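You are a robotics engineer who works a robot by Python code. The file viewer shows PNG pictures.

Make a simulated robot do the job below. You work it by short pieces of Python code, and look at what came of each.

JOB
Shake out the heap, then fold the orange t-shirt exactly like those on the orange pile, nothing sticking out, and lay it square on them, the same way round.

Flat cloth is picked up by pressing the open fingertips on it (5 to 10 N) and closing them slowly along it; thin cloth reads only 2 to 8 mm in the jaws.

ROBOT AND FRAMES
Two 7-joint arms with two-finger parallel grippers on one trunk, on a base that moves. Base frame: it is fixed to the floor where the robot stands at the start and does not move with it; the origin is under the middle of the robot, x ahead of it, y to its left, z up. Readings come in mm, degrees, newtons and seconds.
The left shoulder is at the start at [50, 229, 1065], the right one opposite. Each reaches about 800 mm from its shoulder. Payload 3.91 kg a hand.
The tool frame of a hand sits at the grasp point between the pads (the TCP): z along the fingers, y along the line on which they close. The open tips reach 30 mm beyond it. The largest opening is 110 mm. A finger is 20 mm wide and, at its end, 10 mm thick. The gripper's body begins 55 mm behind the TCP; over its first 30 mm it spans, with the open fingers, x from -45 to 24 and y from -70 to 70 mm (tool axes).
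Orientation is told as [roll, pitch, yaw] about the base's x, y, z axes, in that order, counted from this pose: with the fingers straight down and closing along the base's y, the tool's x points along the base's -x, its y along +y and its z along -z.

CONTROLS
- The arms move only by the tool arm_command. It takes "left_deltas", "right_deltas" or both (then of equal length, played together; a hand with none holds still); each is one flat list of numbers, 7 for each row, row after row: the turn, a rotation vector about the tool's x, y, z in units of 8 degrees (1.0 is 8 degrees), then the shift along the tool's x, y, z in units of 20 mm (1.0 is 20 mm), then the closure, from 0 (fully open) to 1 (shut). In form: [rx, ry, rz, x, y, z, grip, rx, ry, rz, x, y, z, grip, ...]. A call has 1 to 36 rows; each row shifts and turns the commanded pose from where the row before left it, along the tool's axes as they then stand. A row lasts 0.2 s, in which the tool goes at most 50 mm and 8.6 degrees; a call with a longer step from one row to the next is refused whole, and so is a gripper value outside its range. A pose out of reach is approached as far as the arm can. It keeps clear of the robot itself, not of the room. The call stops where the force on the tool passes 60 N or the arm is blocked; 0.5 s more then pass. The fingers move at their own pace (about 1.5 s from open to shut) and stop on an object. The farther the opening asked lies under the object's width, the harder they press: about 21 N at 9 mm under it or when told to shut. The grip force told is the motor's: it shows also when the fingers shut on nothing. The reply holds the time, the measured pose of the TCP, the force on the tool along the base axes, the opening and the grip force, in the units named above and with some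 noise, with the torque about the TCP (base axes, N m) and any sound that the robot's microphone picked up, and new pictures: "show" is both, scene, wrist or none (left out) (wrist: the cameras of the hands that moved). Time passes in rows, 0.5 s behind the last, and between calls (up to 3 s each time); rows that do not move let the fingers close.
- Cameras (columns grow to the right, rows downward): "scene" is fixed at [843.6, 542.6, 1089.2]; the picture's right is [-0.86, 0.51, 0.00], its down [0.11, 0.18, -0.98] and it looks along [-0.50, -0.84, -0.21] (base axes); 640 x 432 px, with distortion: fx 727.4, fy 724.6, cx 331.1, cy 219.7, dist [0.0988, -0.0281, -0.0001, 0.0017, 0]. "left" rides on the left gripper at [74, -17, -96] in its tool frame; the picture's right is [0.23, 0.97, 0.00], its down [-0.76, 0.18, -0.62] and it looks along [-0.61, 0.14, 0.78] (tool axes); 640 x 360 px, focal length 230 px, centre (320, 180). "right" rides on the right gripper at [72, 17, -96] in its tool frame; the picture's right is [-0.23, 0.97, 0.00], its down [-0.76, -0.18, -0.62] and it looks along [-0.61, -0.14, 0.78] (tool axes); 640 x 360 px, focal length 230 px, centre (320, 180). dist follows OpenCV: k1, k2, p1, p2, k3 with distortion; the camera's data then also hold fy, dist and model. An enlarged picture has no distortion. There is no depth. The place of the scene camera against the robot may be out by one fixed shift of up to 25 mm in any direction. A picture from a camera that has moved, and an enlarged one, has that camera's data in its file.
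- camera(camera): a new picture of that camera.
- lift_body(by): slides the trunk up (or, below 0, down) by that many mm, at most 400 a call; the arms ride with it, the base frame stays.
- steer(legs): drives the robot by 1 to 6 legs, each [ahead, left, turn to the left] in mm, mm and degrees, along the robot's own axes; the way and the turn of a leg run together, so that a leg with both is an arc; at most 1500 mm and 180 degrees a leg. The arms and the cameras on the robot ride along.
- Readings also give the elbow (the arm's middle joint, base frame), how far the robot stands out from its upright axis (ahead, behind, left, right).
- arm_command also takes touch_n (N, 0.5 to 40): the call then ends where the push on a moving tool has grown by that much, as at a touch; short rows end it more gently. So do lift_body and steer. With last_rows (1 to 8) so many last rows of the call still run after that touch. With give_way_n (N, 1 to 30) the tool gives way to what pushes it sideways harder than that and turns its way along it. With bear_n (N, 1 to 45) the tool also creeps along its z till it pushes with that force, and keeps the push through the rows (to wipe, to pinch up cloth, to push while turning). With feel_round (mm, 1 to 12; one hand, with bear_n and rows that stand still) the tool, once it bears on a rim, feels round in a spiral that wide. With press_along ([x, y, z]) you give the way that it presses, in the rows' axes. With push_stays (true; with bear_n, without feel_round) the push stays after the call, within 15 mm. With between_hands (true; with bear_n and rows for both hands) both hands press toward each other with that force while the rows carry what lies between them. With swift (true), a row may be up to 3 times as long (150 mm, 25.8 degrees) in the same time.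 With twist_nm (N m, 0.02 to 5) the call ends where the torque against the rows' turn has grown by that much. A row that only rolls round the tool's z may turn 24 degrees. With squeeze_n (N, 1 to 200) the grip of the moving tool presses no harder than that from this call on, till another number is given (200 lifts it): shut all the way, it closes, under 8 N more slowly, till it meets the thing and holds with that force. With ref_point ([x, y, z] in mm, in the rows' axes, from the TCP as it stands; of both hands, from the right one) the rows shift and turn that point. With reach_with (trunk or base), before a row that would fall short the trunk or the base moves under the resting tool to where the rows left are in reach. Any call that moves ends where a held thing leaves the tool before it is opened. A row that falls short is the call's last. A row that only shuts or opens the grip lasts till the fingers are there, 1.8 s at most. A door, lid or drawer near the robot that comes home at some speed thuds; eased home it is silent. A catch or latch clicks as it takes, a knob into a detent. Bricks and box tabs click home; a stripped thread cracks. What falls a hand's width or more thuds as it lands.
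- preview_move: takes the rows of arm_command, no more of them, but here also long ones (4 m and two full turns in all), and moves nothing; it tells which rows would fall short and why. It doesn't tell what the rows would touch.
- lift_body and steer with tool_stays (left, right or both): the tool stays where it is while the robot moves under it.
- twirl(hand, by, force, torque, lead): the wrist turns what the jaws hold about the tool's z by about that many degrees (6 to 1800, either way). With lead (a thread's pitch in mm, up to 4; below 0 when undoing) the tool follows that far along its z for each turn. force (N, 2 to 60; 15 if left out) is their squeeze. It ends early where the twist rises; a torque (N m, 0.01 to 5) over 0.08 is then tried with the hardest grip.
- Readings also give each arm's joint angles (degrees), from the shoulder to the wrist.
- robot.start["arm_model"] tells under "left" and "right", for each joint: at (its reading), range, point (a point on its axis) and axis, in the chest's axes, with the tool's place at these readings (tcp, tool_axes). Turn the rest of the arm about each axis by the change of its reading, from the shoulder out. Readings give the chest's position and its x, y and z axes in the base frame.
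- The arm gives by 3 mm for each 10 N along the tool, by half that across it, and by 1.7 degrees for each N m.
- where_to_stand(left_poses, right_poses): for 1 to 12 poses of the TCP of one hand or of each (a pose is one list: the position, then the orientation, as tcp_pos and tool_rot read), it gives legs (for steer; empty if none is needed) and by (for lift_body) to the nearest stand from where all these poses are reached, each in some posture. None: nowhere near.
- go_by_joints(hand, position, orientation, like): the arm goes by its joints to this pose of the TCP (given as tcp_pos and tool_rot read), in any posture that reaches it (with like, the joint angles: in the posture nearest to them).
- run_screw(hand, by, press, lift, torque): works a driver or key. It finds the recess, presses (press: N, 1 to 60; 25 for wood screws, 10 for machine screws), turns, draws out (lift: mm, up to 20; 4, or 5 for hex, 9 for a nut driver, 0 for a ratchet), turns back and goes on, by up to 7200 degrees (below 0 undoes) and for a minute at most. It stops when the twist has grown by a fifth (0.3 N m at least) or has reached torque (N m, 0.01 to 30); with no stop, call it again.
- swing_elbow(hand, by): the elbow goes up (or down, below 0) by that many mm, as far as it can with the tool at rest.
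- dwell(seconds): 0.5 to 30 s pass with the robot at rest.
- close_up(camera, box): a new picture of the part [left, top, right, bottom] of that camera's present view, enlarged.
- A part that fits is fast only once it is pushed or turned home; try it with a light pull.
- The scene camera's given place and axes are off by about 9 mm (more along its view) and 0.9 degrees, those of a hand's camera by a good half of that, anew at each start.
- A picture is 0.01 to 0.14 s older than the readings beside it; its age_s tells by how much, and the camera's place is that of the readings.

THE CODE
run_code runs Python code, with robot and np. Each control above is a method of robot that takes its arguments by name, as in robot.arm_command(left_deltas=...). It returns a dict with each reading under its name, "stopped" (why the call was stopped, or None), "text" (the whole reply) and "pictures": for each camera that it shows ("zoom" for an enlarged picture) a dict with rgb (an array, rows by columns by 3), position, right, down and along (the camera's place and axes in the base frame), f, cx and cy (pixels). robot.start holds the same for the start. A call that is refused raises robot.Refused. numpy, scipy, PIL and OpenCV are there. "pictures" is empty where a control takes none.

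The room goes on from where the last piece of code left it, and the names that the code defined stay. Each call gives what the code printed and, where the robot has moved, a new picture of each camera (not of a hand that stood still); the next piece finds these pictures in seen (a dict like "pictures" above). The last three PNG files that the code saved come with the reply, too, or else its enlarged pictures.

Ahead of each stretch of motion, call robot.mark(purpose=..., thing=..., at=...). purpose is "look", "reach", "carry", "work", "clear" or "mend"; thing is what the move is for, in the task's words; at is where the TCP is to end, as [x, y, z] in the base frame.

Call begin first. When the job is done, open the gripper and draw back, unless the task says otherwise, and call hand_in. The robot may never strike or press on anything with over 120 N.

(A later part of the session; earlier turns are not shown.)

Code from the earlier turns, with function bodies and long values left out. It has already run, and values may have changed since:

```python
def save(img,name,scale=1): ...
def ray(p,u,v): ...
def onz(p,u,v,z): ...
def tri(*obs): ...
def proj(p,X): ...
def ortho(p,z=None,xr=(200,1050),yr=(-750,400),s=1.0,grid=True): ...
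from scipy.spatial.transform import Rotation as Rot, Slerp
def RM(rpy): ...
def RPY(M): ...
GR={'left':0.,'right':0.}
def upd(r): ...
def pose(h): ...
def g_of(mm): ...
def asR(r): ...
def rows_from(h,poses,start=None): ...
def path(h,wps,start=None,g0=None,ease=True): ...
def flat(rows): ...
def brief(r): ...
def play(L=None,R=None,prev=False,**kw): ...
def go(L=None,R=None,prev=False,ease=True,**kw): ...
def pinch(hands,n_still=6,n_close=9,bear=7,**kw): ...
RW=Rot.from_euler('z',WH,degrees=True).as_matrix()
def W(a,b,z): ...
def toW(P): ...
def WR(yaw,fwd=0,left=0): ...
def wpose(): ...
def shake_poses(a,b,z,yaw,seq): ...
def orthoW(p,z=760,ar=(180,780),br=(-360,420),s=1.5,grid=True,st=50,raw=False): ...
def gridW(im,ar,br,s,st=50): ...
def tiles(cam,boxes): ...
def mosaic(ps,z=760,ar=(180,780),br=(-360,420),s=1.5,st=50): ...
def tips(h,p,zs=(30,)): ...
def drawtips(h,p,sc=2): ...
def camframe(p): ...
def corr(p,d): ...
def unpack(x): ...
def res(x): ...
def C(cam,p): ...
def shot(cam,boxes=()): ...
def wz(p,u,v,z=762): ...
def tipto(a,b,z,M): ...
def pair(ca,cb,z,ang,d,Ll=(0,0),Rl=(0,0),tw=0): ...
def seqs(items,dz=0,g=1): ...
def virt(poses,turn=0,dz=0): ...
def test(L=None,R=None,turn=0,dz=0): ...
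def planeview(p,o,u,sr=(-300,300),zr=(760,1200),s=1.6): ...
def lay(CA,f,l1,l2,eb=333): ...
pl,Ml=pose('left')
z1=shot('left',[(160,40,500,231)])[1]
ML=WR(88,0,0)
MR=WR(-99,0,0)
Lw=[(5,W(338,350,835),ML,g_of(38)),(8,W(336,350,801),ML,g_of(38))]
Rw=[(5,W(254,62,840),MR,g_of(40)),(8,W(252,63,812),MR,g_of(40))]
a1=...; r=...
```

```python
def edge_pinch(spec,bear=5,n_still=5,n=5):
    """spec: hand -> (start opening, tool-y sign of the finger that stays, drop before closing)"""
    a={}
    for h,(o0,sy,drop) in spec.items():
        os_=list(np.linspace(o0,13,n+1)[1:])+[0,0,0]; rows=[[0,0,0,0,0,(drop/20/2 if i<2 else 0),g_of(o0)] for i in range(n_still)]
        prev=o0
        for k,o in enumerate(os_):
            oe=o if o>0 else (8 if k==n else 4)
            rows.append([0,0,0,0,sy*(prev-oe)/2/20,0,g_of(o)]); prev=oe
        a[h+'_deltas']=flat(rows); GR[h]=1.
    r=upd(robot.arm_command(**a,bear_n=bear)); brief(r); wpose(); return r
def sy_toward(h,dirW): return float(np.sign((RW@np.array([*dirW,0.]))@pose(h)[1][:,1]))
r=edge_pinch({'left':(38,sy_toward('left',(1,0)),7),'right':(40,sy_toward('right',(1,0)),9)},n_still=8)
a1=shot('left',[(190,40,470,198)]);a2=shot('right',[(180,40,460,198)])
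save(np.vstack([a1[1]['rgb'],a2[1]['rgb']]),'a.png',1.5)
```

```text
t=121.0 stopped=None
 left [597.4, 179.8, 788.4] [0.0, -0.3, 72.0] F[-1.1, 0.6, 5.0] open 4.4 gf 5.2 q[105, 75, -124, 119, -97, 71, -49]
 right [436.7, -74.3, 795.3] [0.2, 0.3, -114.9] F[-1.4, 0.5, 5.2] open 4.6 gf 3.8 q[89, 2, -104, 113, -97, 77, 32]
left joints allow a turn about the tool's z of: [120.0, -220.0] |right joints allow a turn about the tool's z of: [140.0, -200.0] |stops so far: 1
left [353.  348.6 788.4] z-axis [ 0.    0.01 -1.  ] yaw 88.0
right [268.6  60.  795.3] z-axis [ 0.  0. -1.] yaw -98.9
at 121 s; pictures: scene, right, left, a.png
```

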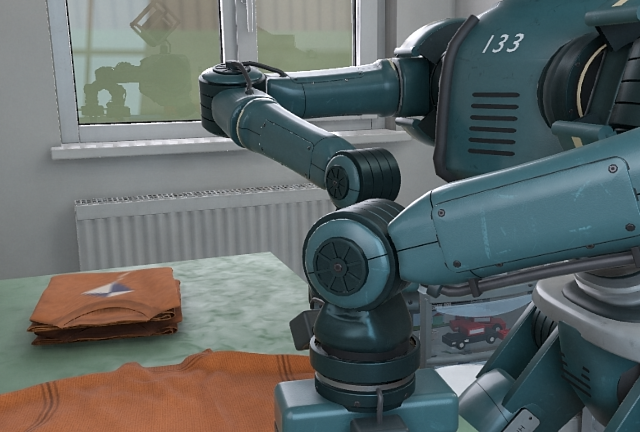

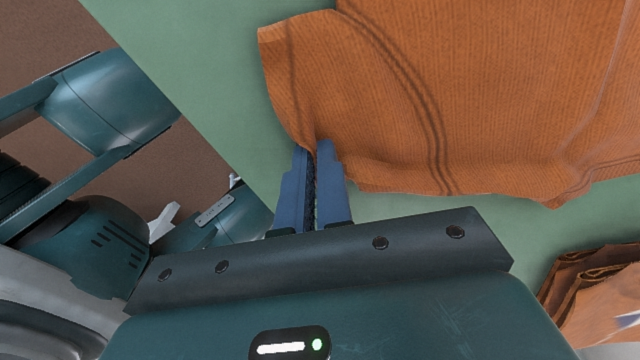

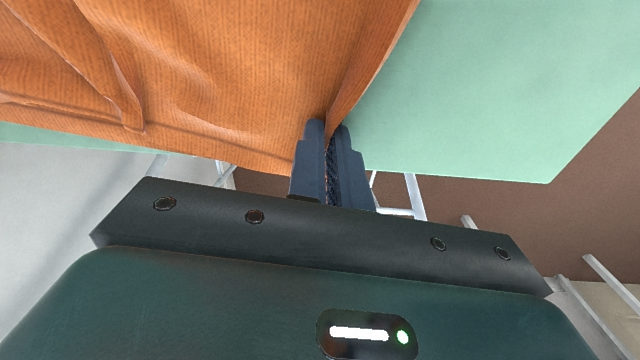

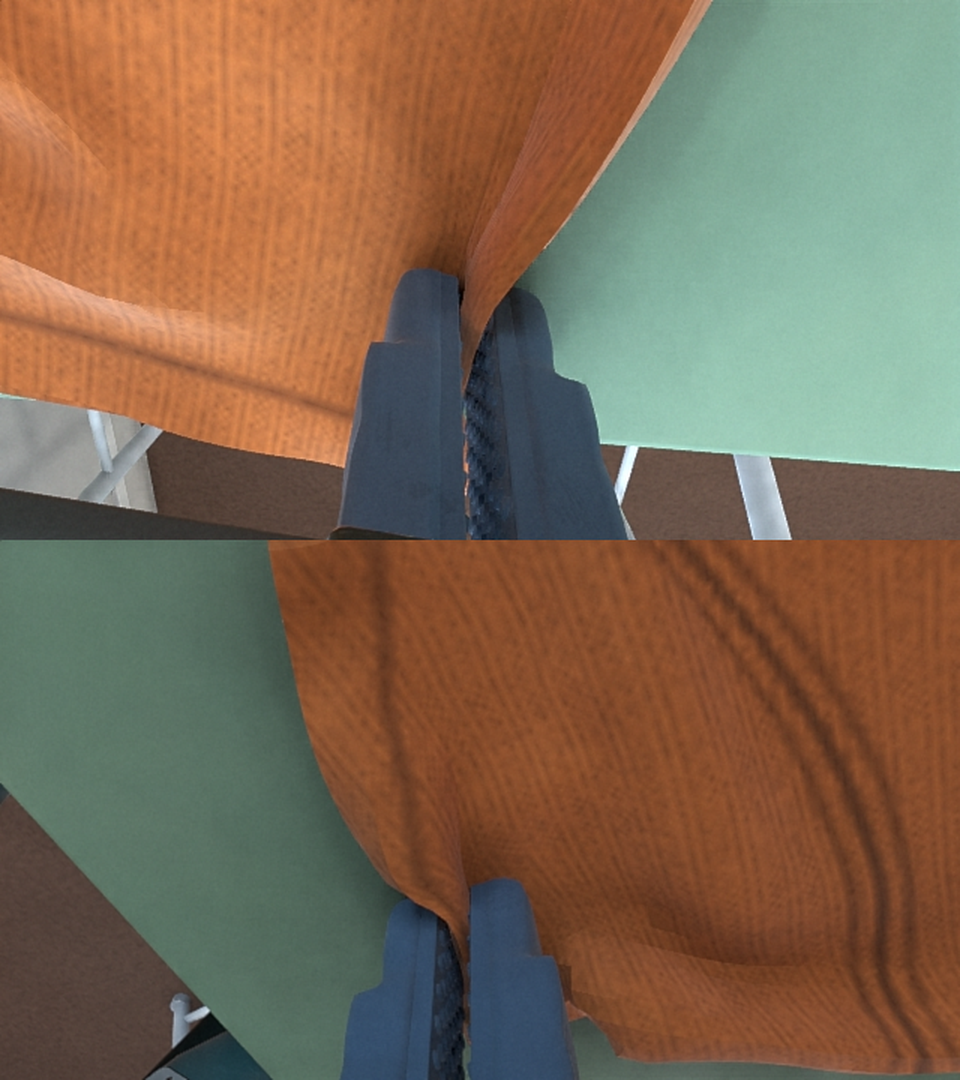

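```python
def arc(h,endtip,H,n,yaw1,lean1,z0=None):
    p,M=pose(h); t0=toW(p+30*M[:,2]); t1=np.array(endtip,float); M1=WR(yaw1,*lean1)
    sl=Slerp([0,1],Rot.from_matrix(np.array([M,M1]))); out=[]
    for k in range(1,n+1):
        s=k/n; s=s*s*(3-2*s)*0.6+s*0.4; th=np.pi*s; f=(1-np.cos(th))/2
        t=t0+(t1-t0)*f; t[2]+=H*np.sin(th); N=sl(s).as_matrix()
        out.append((W(*t)-30*N[:,2],N,1.))
    return out
Lp=arc('left',(424,346,776),28,16,88,(-15,0)); Rp=arc('right',(484,52,786),80,16,-86,(-15,0))
r=play(Lp,Rp,prev=True)
if 'every row is in reach' in r:
    robot.mark(purpose='work',thing='orange t-shirt: fold the near side in',at=Rp[-1][0].tolist())
    r=play(Lp,Rp); wpose()
    a1=shot('left',[(190,20,520,206)]);a2=shot('right',[(130,20,460,206)])
    save(np.hstack([mosaic(a1,z=765,ar=(300,660),br=(230,420),s=2.5,st=10),mosaic(a2,z=765,ar=(300,660),br=(-90,190),s=2.5,st=10)]),'b.png')
```

```text
left_deltas 16 max step 10.0 1.2
right_deltas 16 max step 28.2 1.6
every row is in reach
t=124.7 stopped=None
 left [672.6, 156.6, 803.4] [14.7, 0.9, 72.2] F[0.4, 0.0, 0.0] open 3.7 gf 4.0 q[100, 55, -119, 90, -76, 82, -63]
 right [649.9, -144.3, 811.9] [-15.1, 0.8, -102.4] F[0.1, -0.5, -0.1] open 4.4 gf 3.9 q[84, -4, -95, 51, -79, 91, -38]
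left joints allow a turn about the tool's z of: [110.0, -240.0] |right joints allow a turn about the tool's z of: [210.0, -130.0] |stops so far: 1
left [431.7 347.  803.4] z-axis [-0.25 -0.01 -0.97] yaw 88.2
right [492.8  51.5 811.9] z-axis [-0.26 -0.   -0.97] yaw -86.4
at 125 s; pictures: scene, right, left, b.png
```

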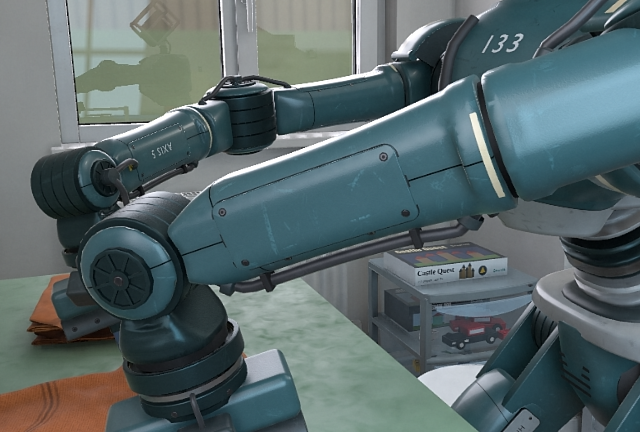

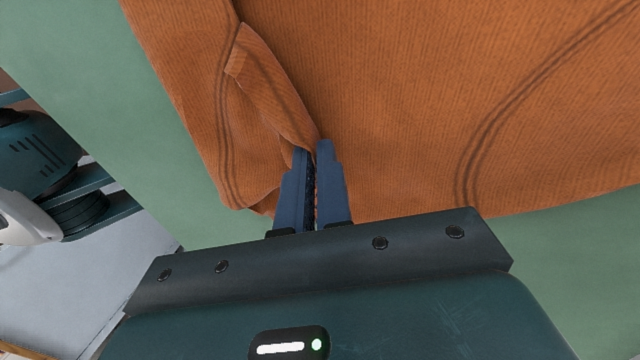

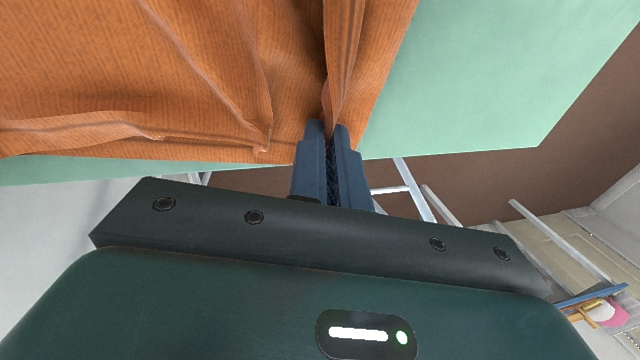

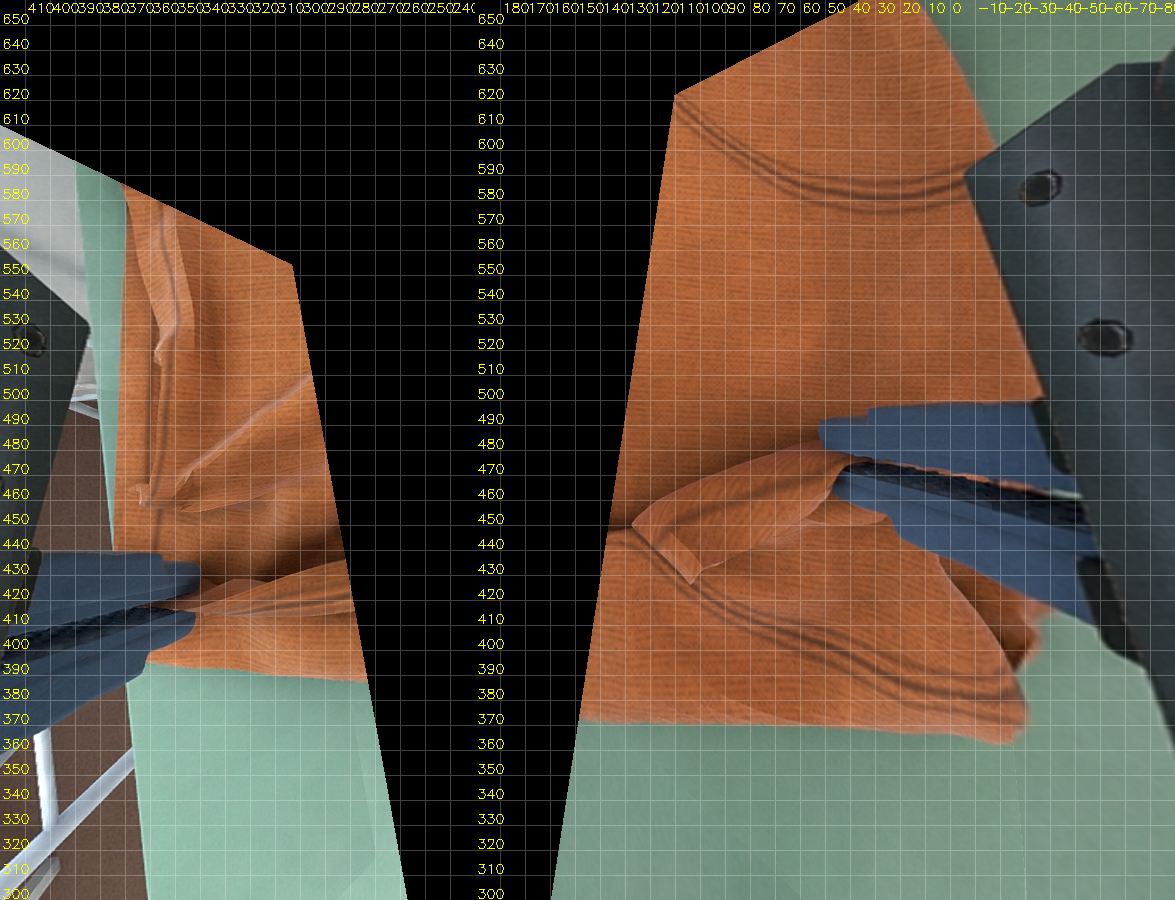

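```python
V14=dict(seen)
z=shot('right',[(150,0,400,230)])[1]; save(z['rgb'],'a.png',2.2)
print(test(None,[(tipto(503,50,782,WR(-84,-35,0)),WR(-84,-35,0),1)]))
print(test(None,[(tipto(503,50,782,WR(-84,-28,0)),WR(-84,-28,0),1)]))
print(test(None,[(tipto(530,50,800,WR(-84,-20,0)),WR(-84,-20,0),1)]))
```

```text
right hand would fall short: row 1 (row 1: joint 2 at its end (1 is at the shoulder); short by 13.0 mm and 10.0 degrees; no clear postu
right hand would fall short: row 1 (row 1: joint 2 at its end (1 is at the shoulder); short by 6.0 mm and 3.0 degrees; no clear posture
right hand would fall short: row 1 (row 1: joint 2 at its end (1 is at the shoulder); short by 9.0 mm and 1.0 degrees; no clear posture
at 125 s; pictures: scene, a.png
```

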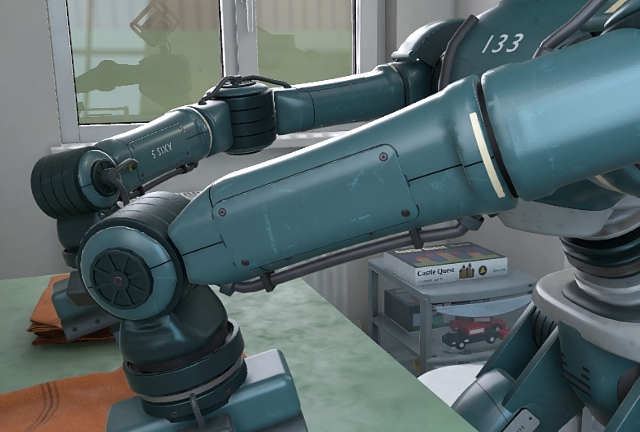

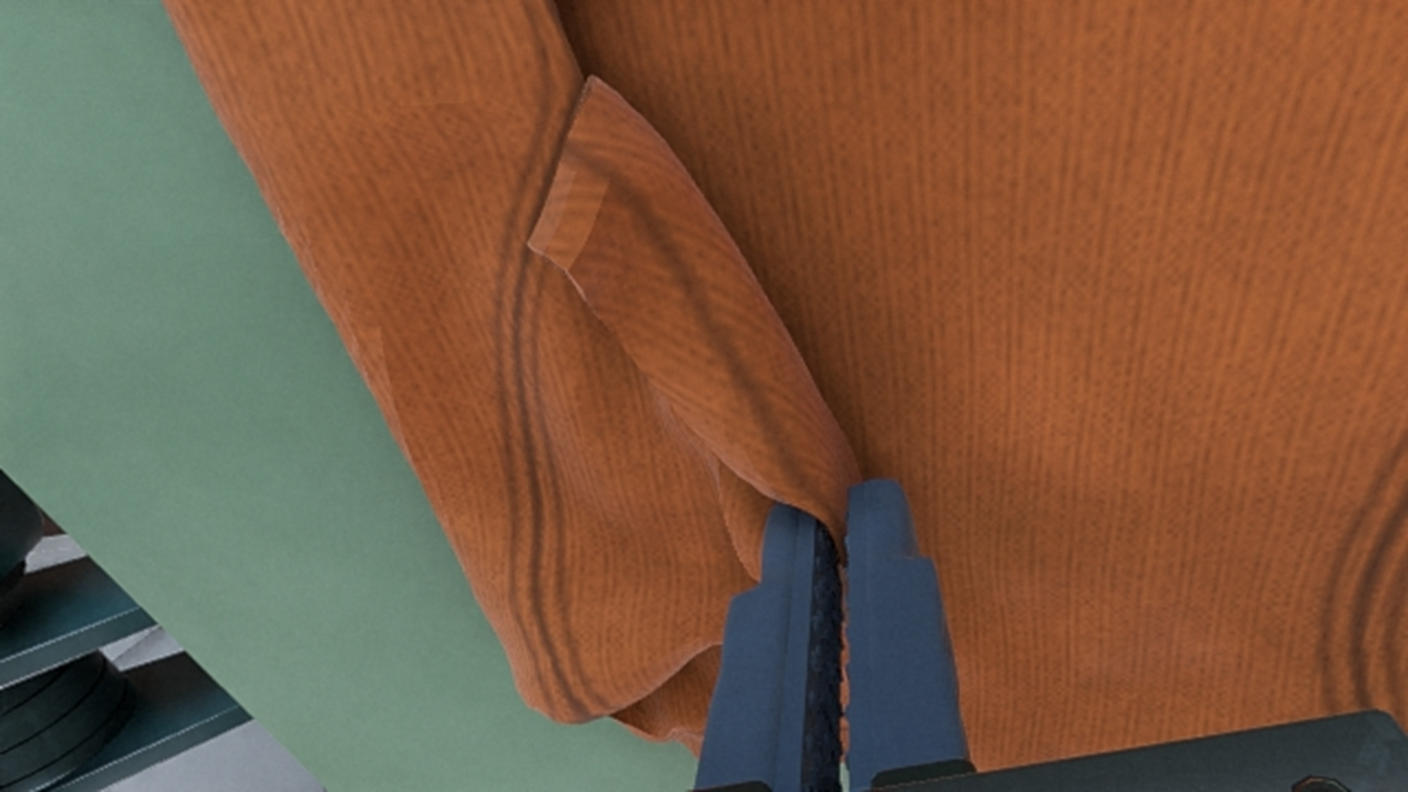

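```python
MR=WR(-122,-18,0)
Rw=[(7,tipto(499,50,803,MR),MR,1)]
r=go(R=Rw,prev=True)
if 'every row is in reach' in r:
    r=go(R=Rw); wpose()
    a2=shot('right',[(100,0,460,203)]); save(a2[1]['rgb'],'a.png',2)
    save(mosaic(a2,z=765,ar=(300,660),br=(-90,220),s=2.5,st=10),'b.png')
```

```text
right_deltas 7 max step 5.3 5.1
every row is in reach
t=126.7 stopped=None
 left [672.7, 156.5, 803.5] [14.6, 0.9, 72.2] F[0.3, -0.2, -0.1] open 3.7 gf 3.2 q[100, 55, -119, 90, -76, 82, -63]
 right [664.8, -149.3, 832.1] [-15.2, -9.5, -136.8] F[0.1, -0.1, -0.1] open 4.4 gf 4.1 q[86, -8, -95, 40, -75, 96, -9]
right joints allow a turn about the tool's z of: [180.0, -160.0] |stops so far: 1
left [431.8 347.  803.5] z-axis [-0.25 -0.01 -0.97] yaw 88.2
right [508.5  50.8 832.1] z-axis [-0.31 -0.   -0.95] yaw -120.8
at 127 s; pictures: scene, right, a.png, b.png
```

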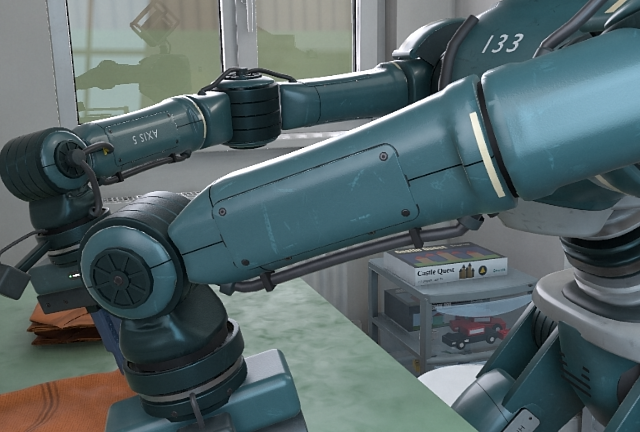

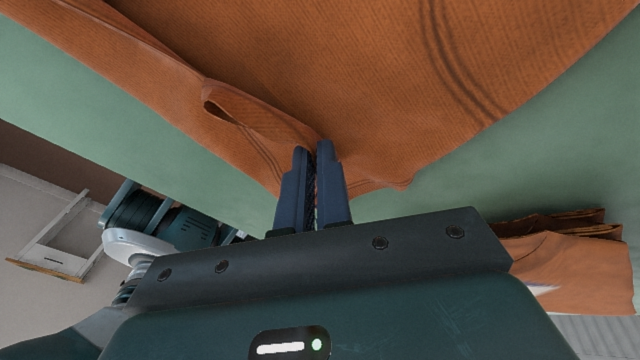

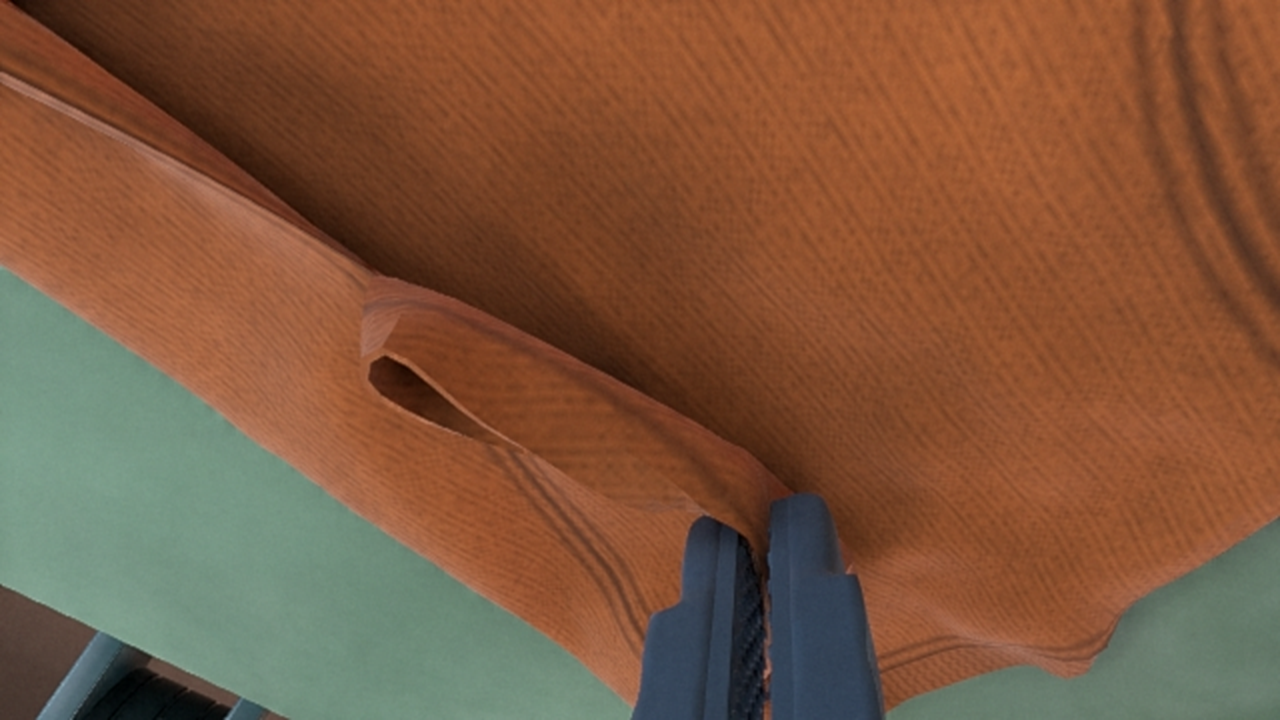

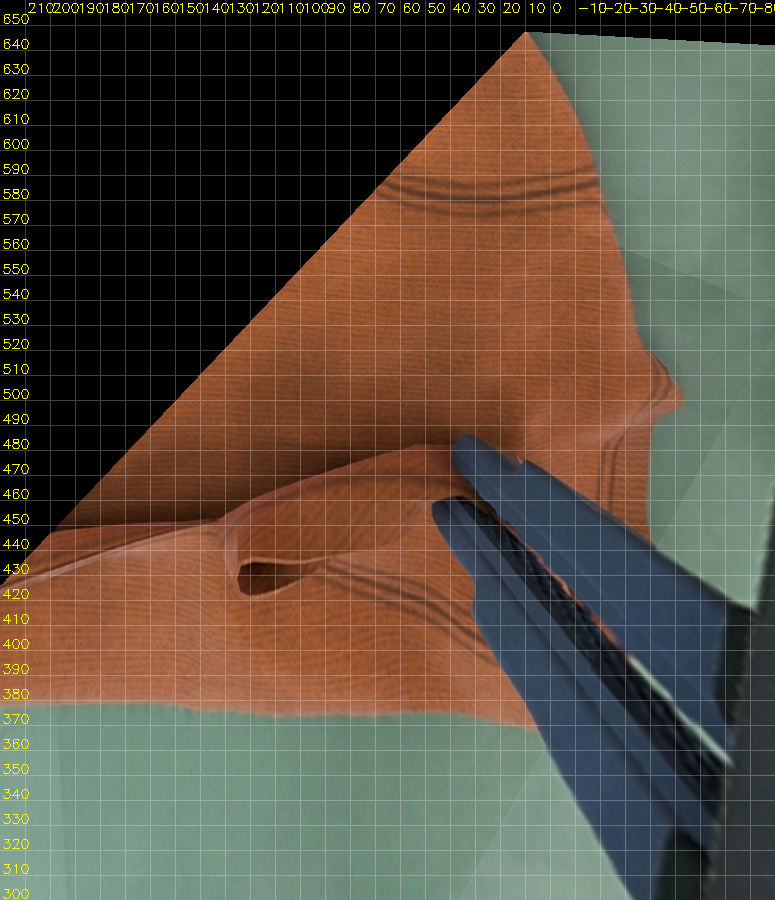

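```python
M1=WR(-112,-18,0);M2=WR(-105,-12,0);M3=WR(-98,0,0)
L1_=WR(88,-18,0);L2_=WR(88,-12,0);L3_=WR(88,0,-6)
Rw=[(3,tipto(505,50,788,M1),M1,1),(7,tipto(517,50,792,M2),M2,g_of(30)),(10,tipto(545,50,815,M3),M3,g_of(45)),(17,W(520,55,985),WR(-92,0,8),0)]
Lw=[(3,tipto(425,346,774,L1_),L1_,1),(7,tipto(438,346,778,L1_),L1_,g_of(30)),(10,tipto(468,345,805,L2_),L2_,g_of(45)),(17,W(510,315,985),L3_,0)]
r=go(L=Lw,R=Rw,prev=True)
if 'every row is in reach' in r:
    robot.mark(purpose='clear',thing='orange t-shirt: near flap',at=W(520,55,985).tolist())
    r=go(L=Lw,R=Rw); wpose()
    a1=shot('left',[(120,0,400,158),(280,0,560,158)]);a2=shot('right',[(80,0,360,158),(260,0,540,158)])
    save(np.hstack([mosaic(a1,z=765,ar=(320,760),br=(150,420),s=2),mosaic(a2,z=765,ar=(320,760),br=(-120,230),s=2)]),'a.png')
```

```text
left_deltas 17 max step 30.3 2.0
right_deltas 17 max step 27.7 4.6
every row is in reach
t=130.6 stopped=None
 left [739.5, 102.8, 984.4] [0.0, 5.9, 72.0] F[0.4, 0.2, 0.1] open 109.8 gf 0.1 q[116, 49, -110, 81, -68, 90, -64]
 right [677.0, -149.2, 985.2] [-0.3, 8.0, -107.7] F[0.3, -0.6, -0.1] open 109.8 gf 0.1 q[102, 3, -87, 62, -77, 91, -27]
left joints allow a turn about the tool's z of: [110.0, -240.0] |right joints allow a turn about the tool's z of: [200.0, -140.0] |stops so far: 1
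left [510.8 313.8 984.4] z-axis [-0.   -0.1  -0.99] yaw 88.0
right [520.2  54.3 985.2] z-axis [-0.    0.14 -0.99] yaw -91.7
at 131 s; pictures: scene, right, left, a.png
```

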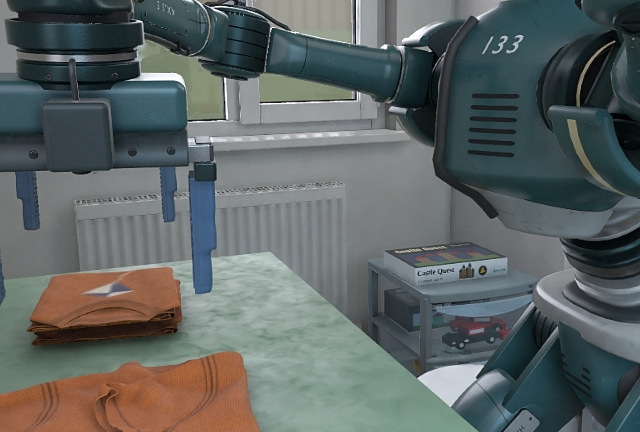

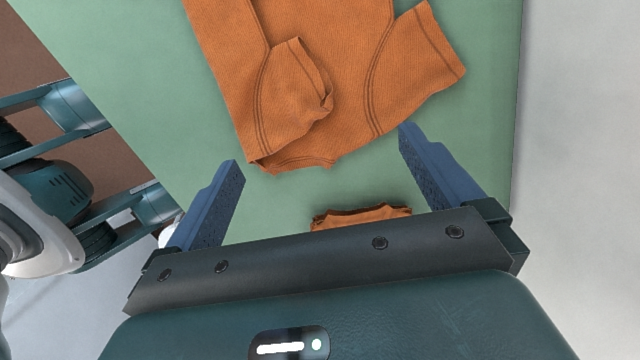

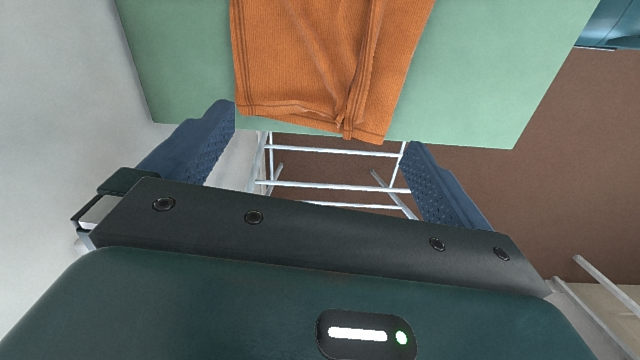

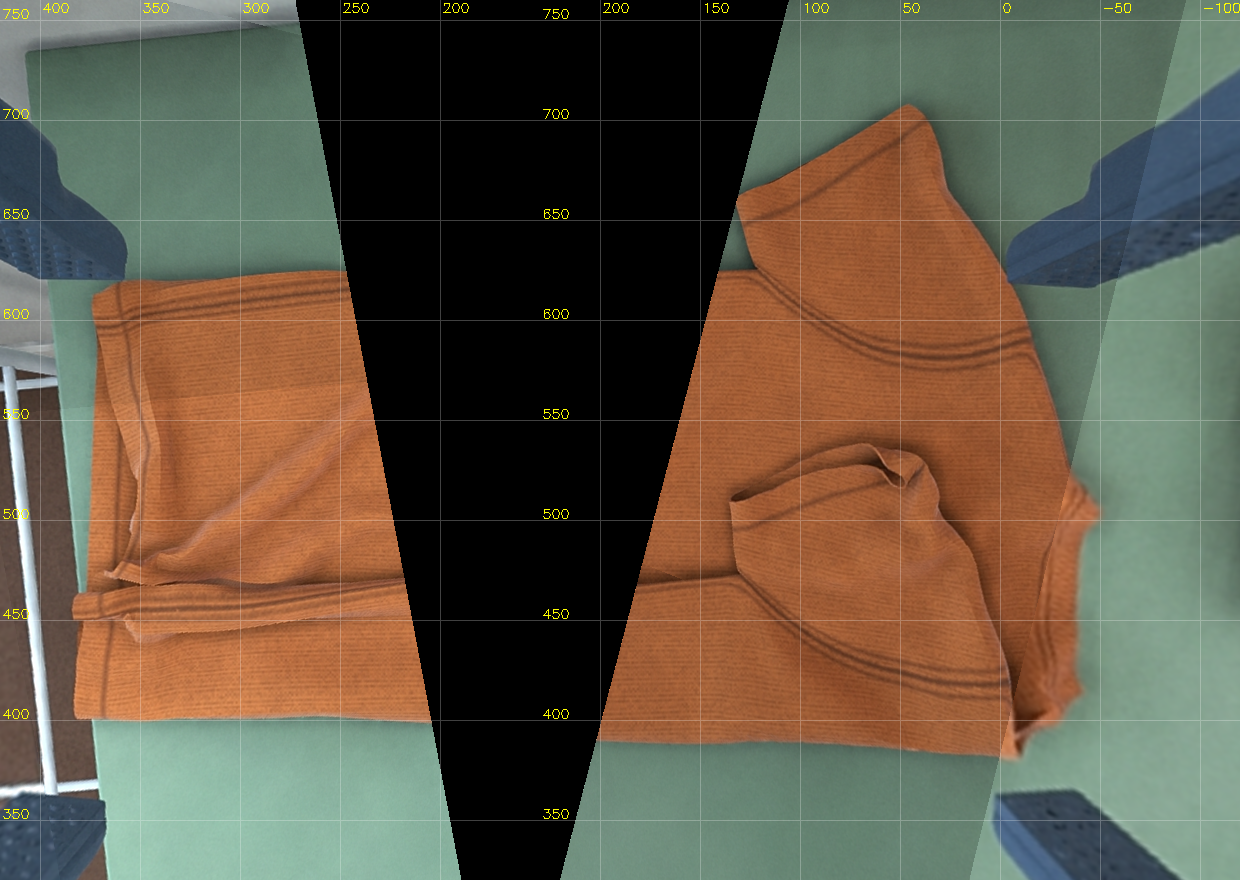

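```python
V15=dict(seen); m15l=a1; m15r=a2
s1=shot('scene',[(0,325,160,432),(130,325,290,432),(10,240,210,375)])
A=mosaic(s1[1:3],z=767,ar=(350,650),br=(-100,220),s=3,st=10)
save(A,'a.png')
save(np.hstack([s1[1]['rgb'],s1[2]['rgb']]),'b.png')
save(mosaic([s1[3]],z=790,ar=(420,650),br=(-380,-90),s=3,st=10),'c.png')
```

```text
at 131 s; pictures: a.png, b.png, c.png
```

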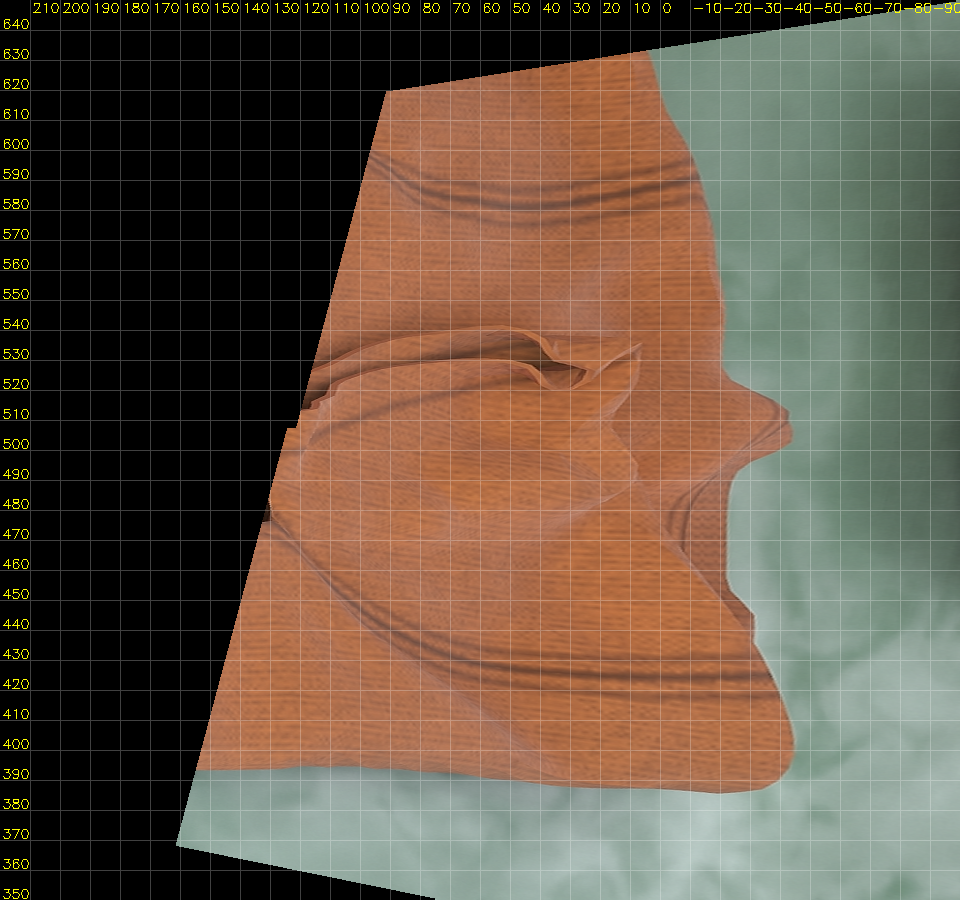

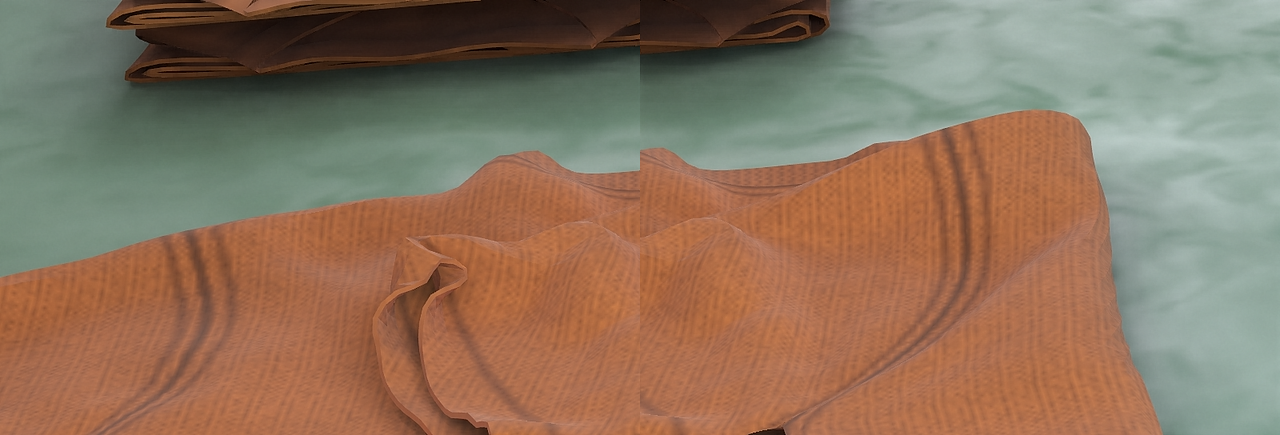

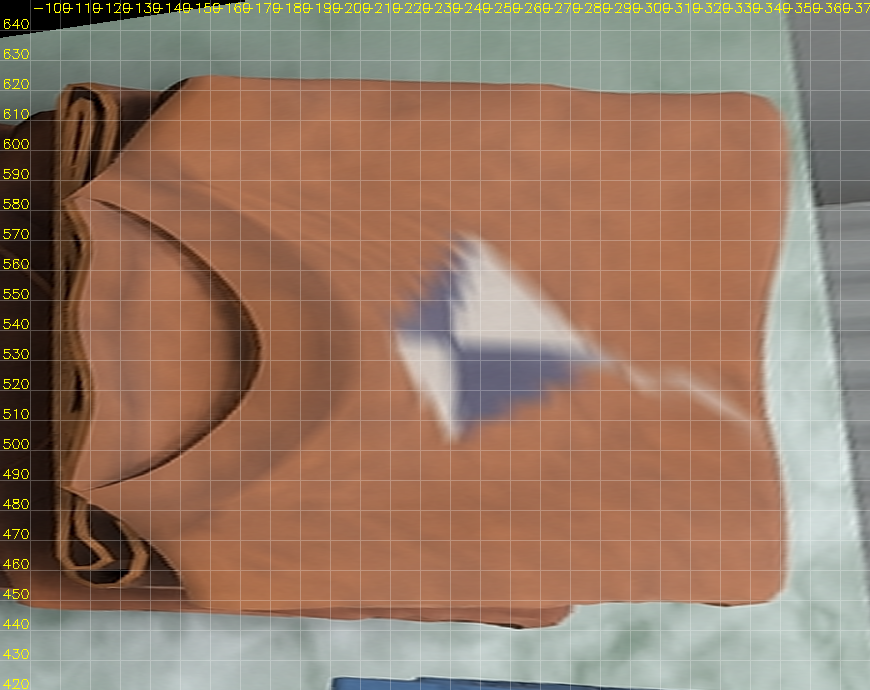

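```python
MR=WR(-78,0,0);ML=WR(88,0,0)
Rw=[(5,W(521,84,850),MR,g_of(40)),(8,W(521,84,815),MR,g_of(40))]
Lw=[(8,W(575,345,900),ML,g_of(60))]
r=go(L=Lw,R=Rw,prev=True)
if 'every row is in reach' in r:
    robot.mark(purpose='mend',thing='orange t-shirt: near fold too narrow',at=W(521,84,801).tolist())
    r=go(L=Lw,R=Rw); wpose()
    a2=shot('right',[(180,40,460,198)]); save(a2[1]['rgb'],'a.png',1.6)
    save(mosaic(a2,z=768,ar=(360,640),br=(-60,170),s=3,st=10),'b.png')
```

```text
left_deltas 8 max step 20.3 0.7
right_deltas 8 max step 37.3 3.2
every row is in reach
t=132.7 stopped=None
 left [809.5, 115.3, 899.7] [-0.1, -0.1, 71.8] F[0.4, 0.1, 0.0] open 59.5 gf 0.0 q[104, 40, -112, 62, -75, 84, -74]
 right [686.1, -120.7, 815.1] [0.0, 0.2, -94.1] F[0.2, -0.2, -0.1] open 39.6 gf 0.1 q[87, -7, -98, 52, -87, 82, -42]
left joints allow a turn about the tool's z of: [90.0, -250.0] |right joints allow a turn about the tool's z of: [210.0, -130.0] |stops so far: 1
left [574.6 345.1 899.7] z-axis [ 0.  0. -1.] yaw 87.8
right [521.1  84.2 815.1] z-axis [-0.  0. -1.] yaw -78.1
at 133 s; pictures: scene, right, left, a.png, b.png
```

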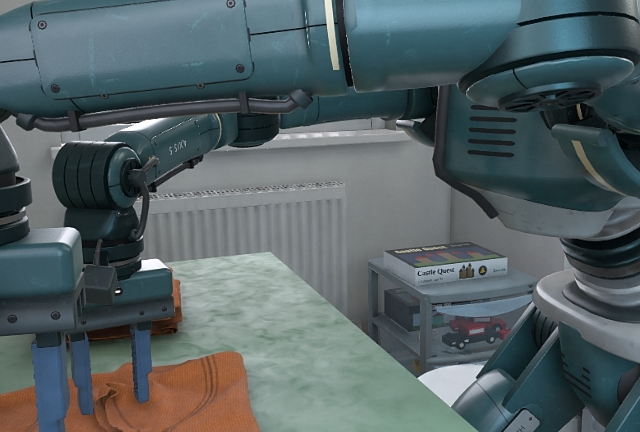

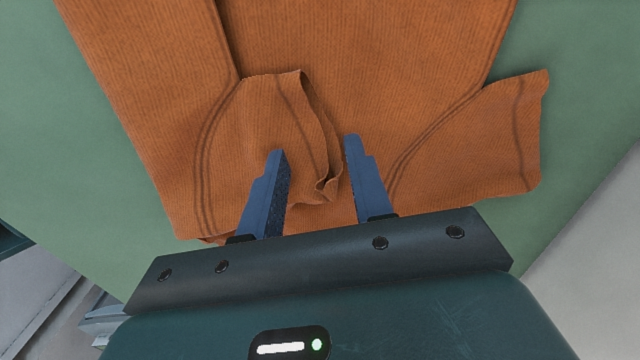

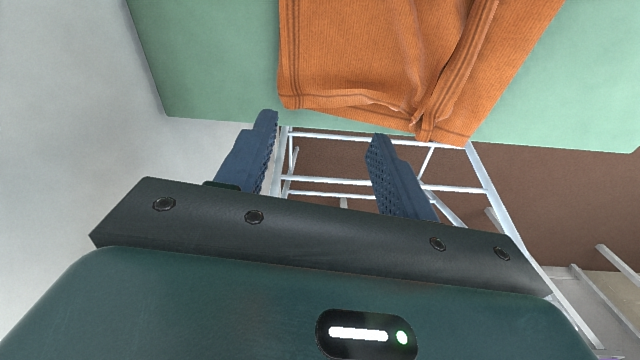

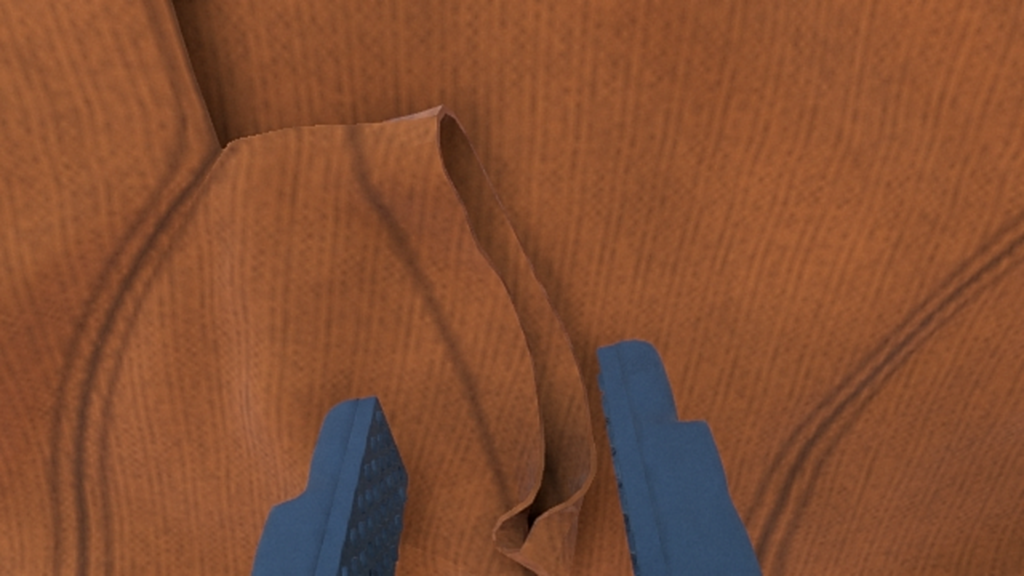

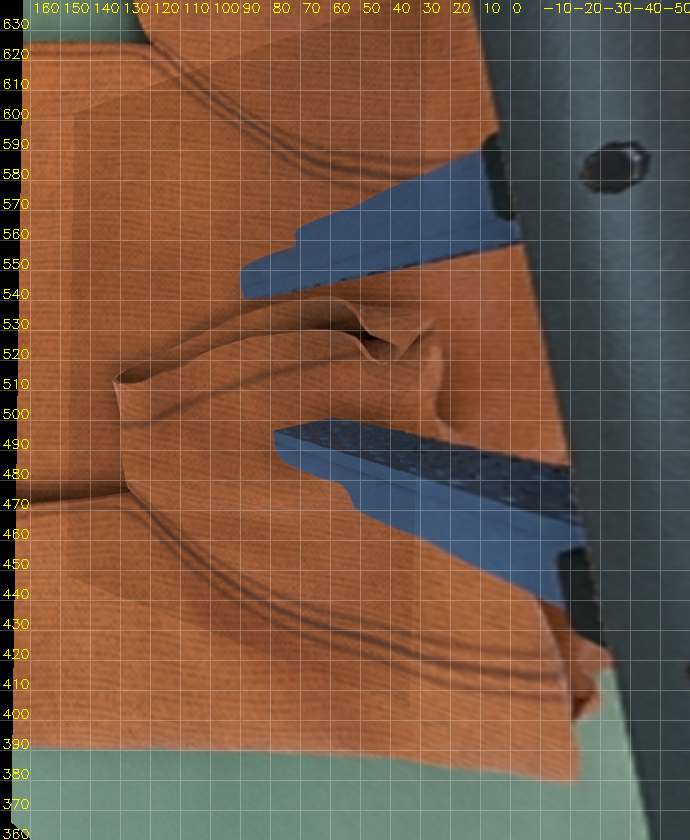

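```python
r=go(R=[(3,W(524,84,805),MR,None)])
r=edge_pinch({'right':(40,sy_toward('right',(-1,0)),0)},bear=3,n_still=5)
a2=shot('right',[(180,40,460,198)]); save(a2[1]['rgb'],'a.png',1.6)
```

```text
t=133.7 stopped=None
 left [809.5, 115.3, 899.7] [-0.1, -0.1, 71.8] F[0.5, 0.2, -0.1] open 59.5 gf 0.0 q[104, 40, -112, 62, -75, 84, -74]
 right [687.9, -121.6, 804.6] [0.0, 0.2, -94.1] F[-0.2, -0.3, 0.0] open 39.6 gf 0.1 q[86, -8, -99, 51, -88, 81, -42]
right joints allow a turn about the tool's z of: [210.0, -130.0] |stops so far: 1
t=136.4 stopped=None
 left [809.4, 115.3, 899.8] [-0.1, -0.1, 71.9] F[0.4, 0.1, 0.0] open 59.5 gf 0.1 q[104, 40, -112, 62, -75, 84, -74]
 right [670.9, -120.6, 797.8] [-0.2, -0.1, -94.1] F[1.0, -0.2, 2.8] open 4.9 gf 3.2 q[86, -5, -99, 57, -89, 80, -38]
right joints allow a turn about the tool's z of: [210.0, -130.0] |stops so far: 1
left [574.6 345.  899.8] z-axis [ 0.  0. -1.] yaw 87.9
right [506.4  80.1 797.8] z-axis [-0. -0. -1.] yaw -78.1
at 136 s; pictures: scene, right, a.png
```

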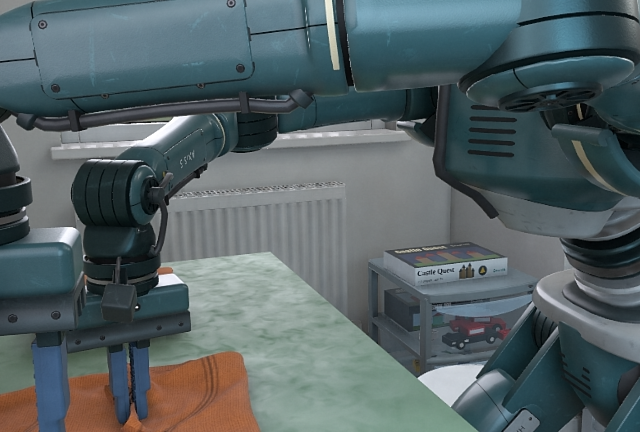

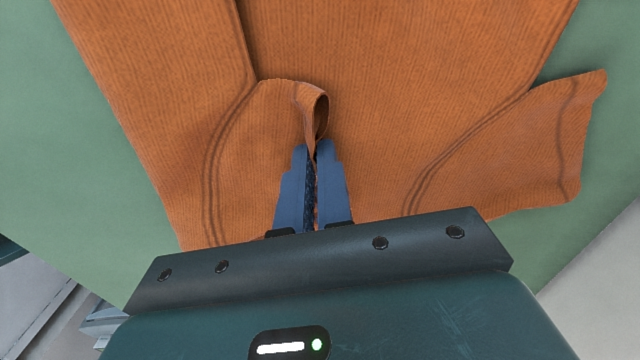

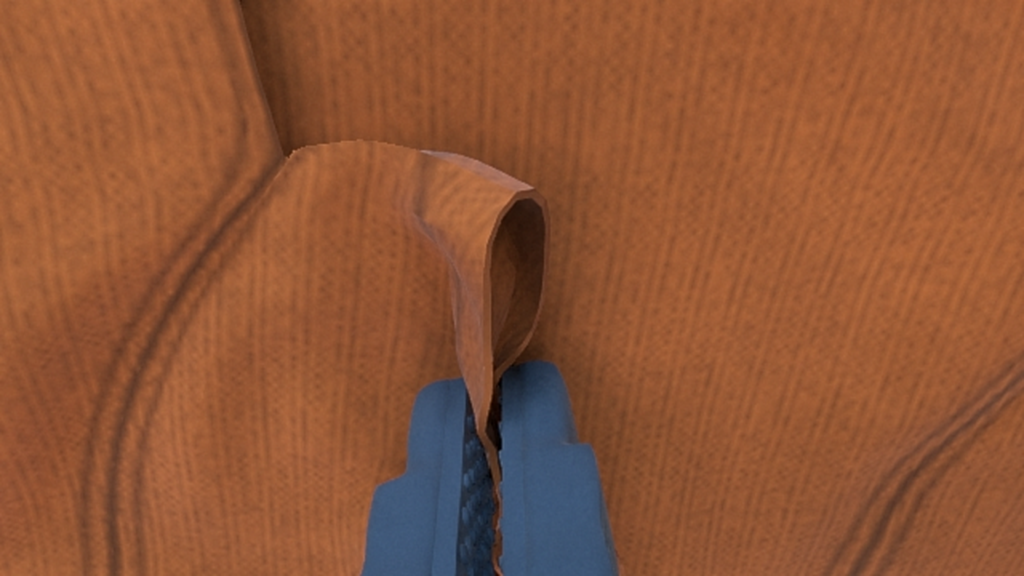

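```python
M1=WR(-82,0,0);M2=WR(-86,-12,0)
Rw=[(2,W(500,80,820),MR,1),(7,W(425,80,885),M1,1),(11,W(455,80,852),M2,1),(14,tipto(473,80,783,M2),M2,1)]
r=go(R=Rw,prev=True)
if 'every row is in reach' in r:
    r=go(R=Rw); wpose()
    a2=shot('right',[(90,0,460,208)]);a1=shot('left',[(240,0,600,203)]); s1=shot('scene',[(0,325,160,432),(130,325,290,432)])
    save(np.hstack([mosaic(a1,z=768,ar=(340,640),br=(230,400),s=2.5,st=10),mosaic(a2,z=768,ar=(340,640),br=(-60,220),s=2.5,st=10)]),'a.png')
    save(mosaic(s1[1:3],z=767,ar=(340,640),br=(-100,220),s=2.5,st=10),'b.png')
```

```text
right_deltas 14 max step 26.7 3.2
every row is in reach
t=139.6 stopped=None
 left [809.5, 115.3, 899.8] [-0.1, -0.1, 71.9] F[0.5, 0.2, -0.1] open 59.5 gf 0.2 q[104, 40, -112, 62, -75, 84, -74]
 right [644.5, -112.7, 811.2] [-11.9, 1.0, -102.1] F[0.2, -0.2, 0.3] open 3.2 gf 21.1 q[85, -6, -96, 54, -80, 88, -34]
right joints allow a turn about the tool's z of: [210.0, -130.0] |stops so far: 1
left [574.6 345.1 899.8] z-axis [ 0.  0. -1.] yaw 87.9
right [478.9  80.4 811.2] z-axis [-0.21  0.   -0.98] yaw -86.1
at 140 s; pictures: scene, right, a.png, b.png
```

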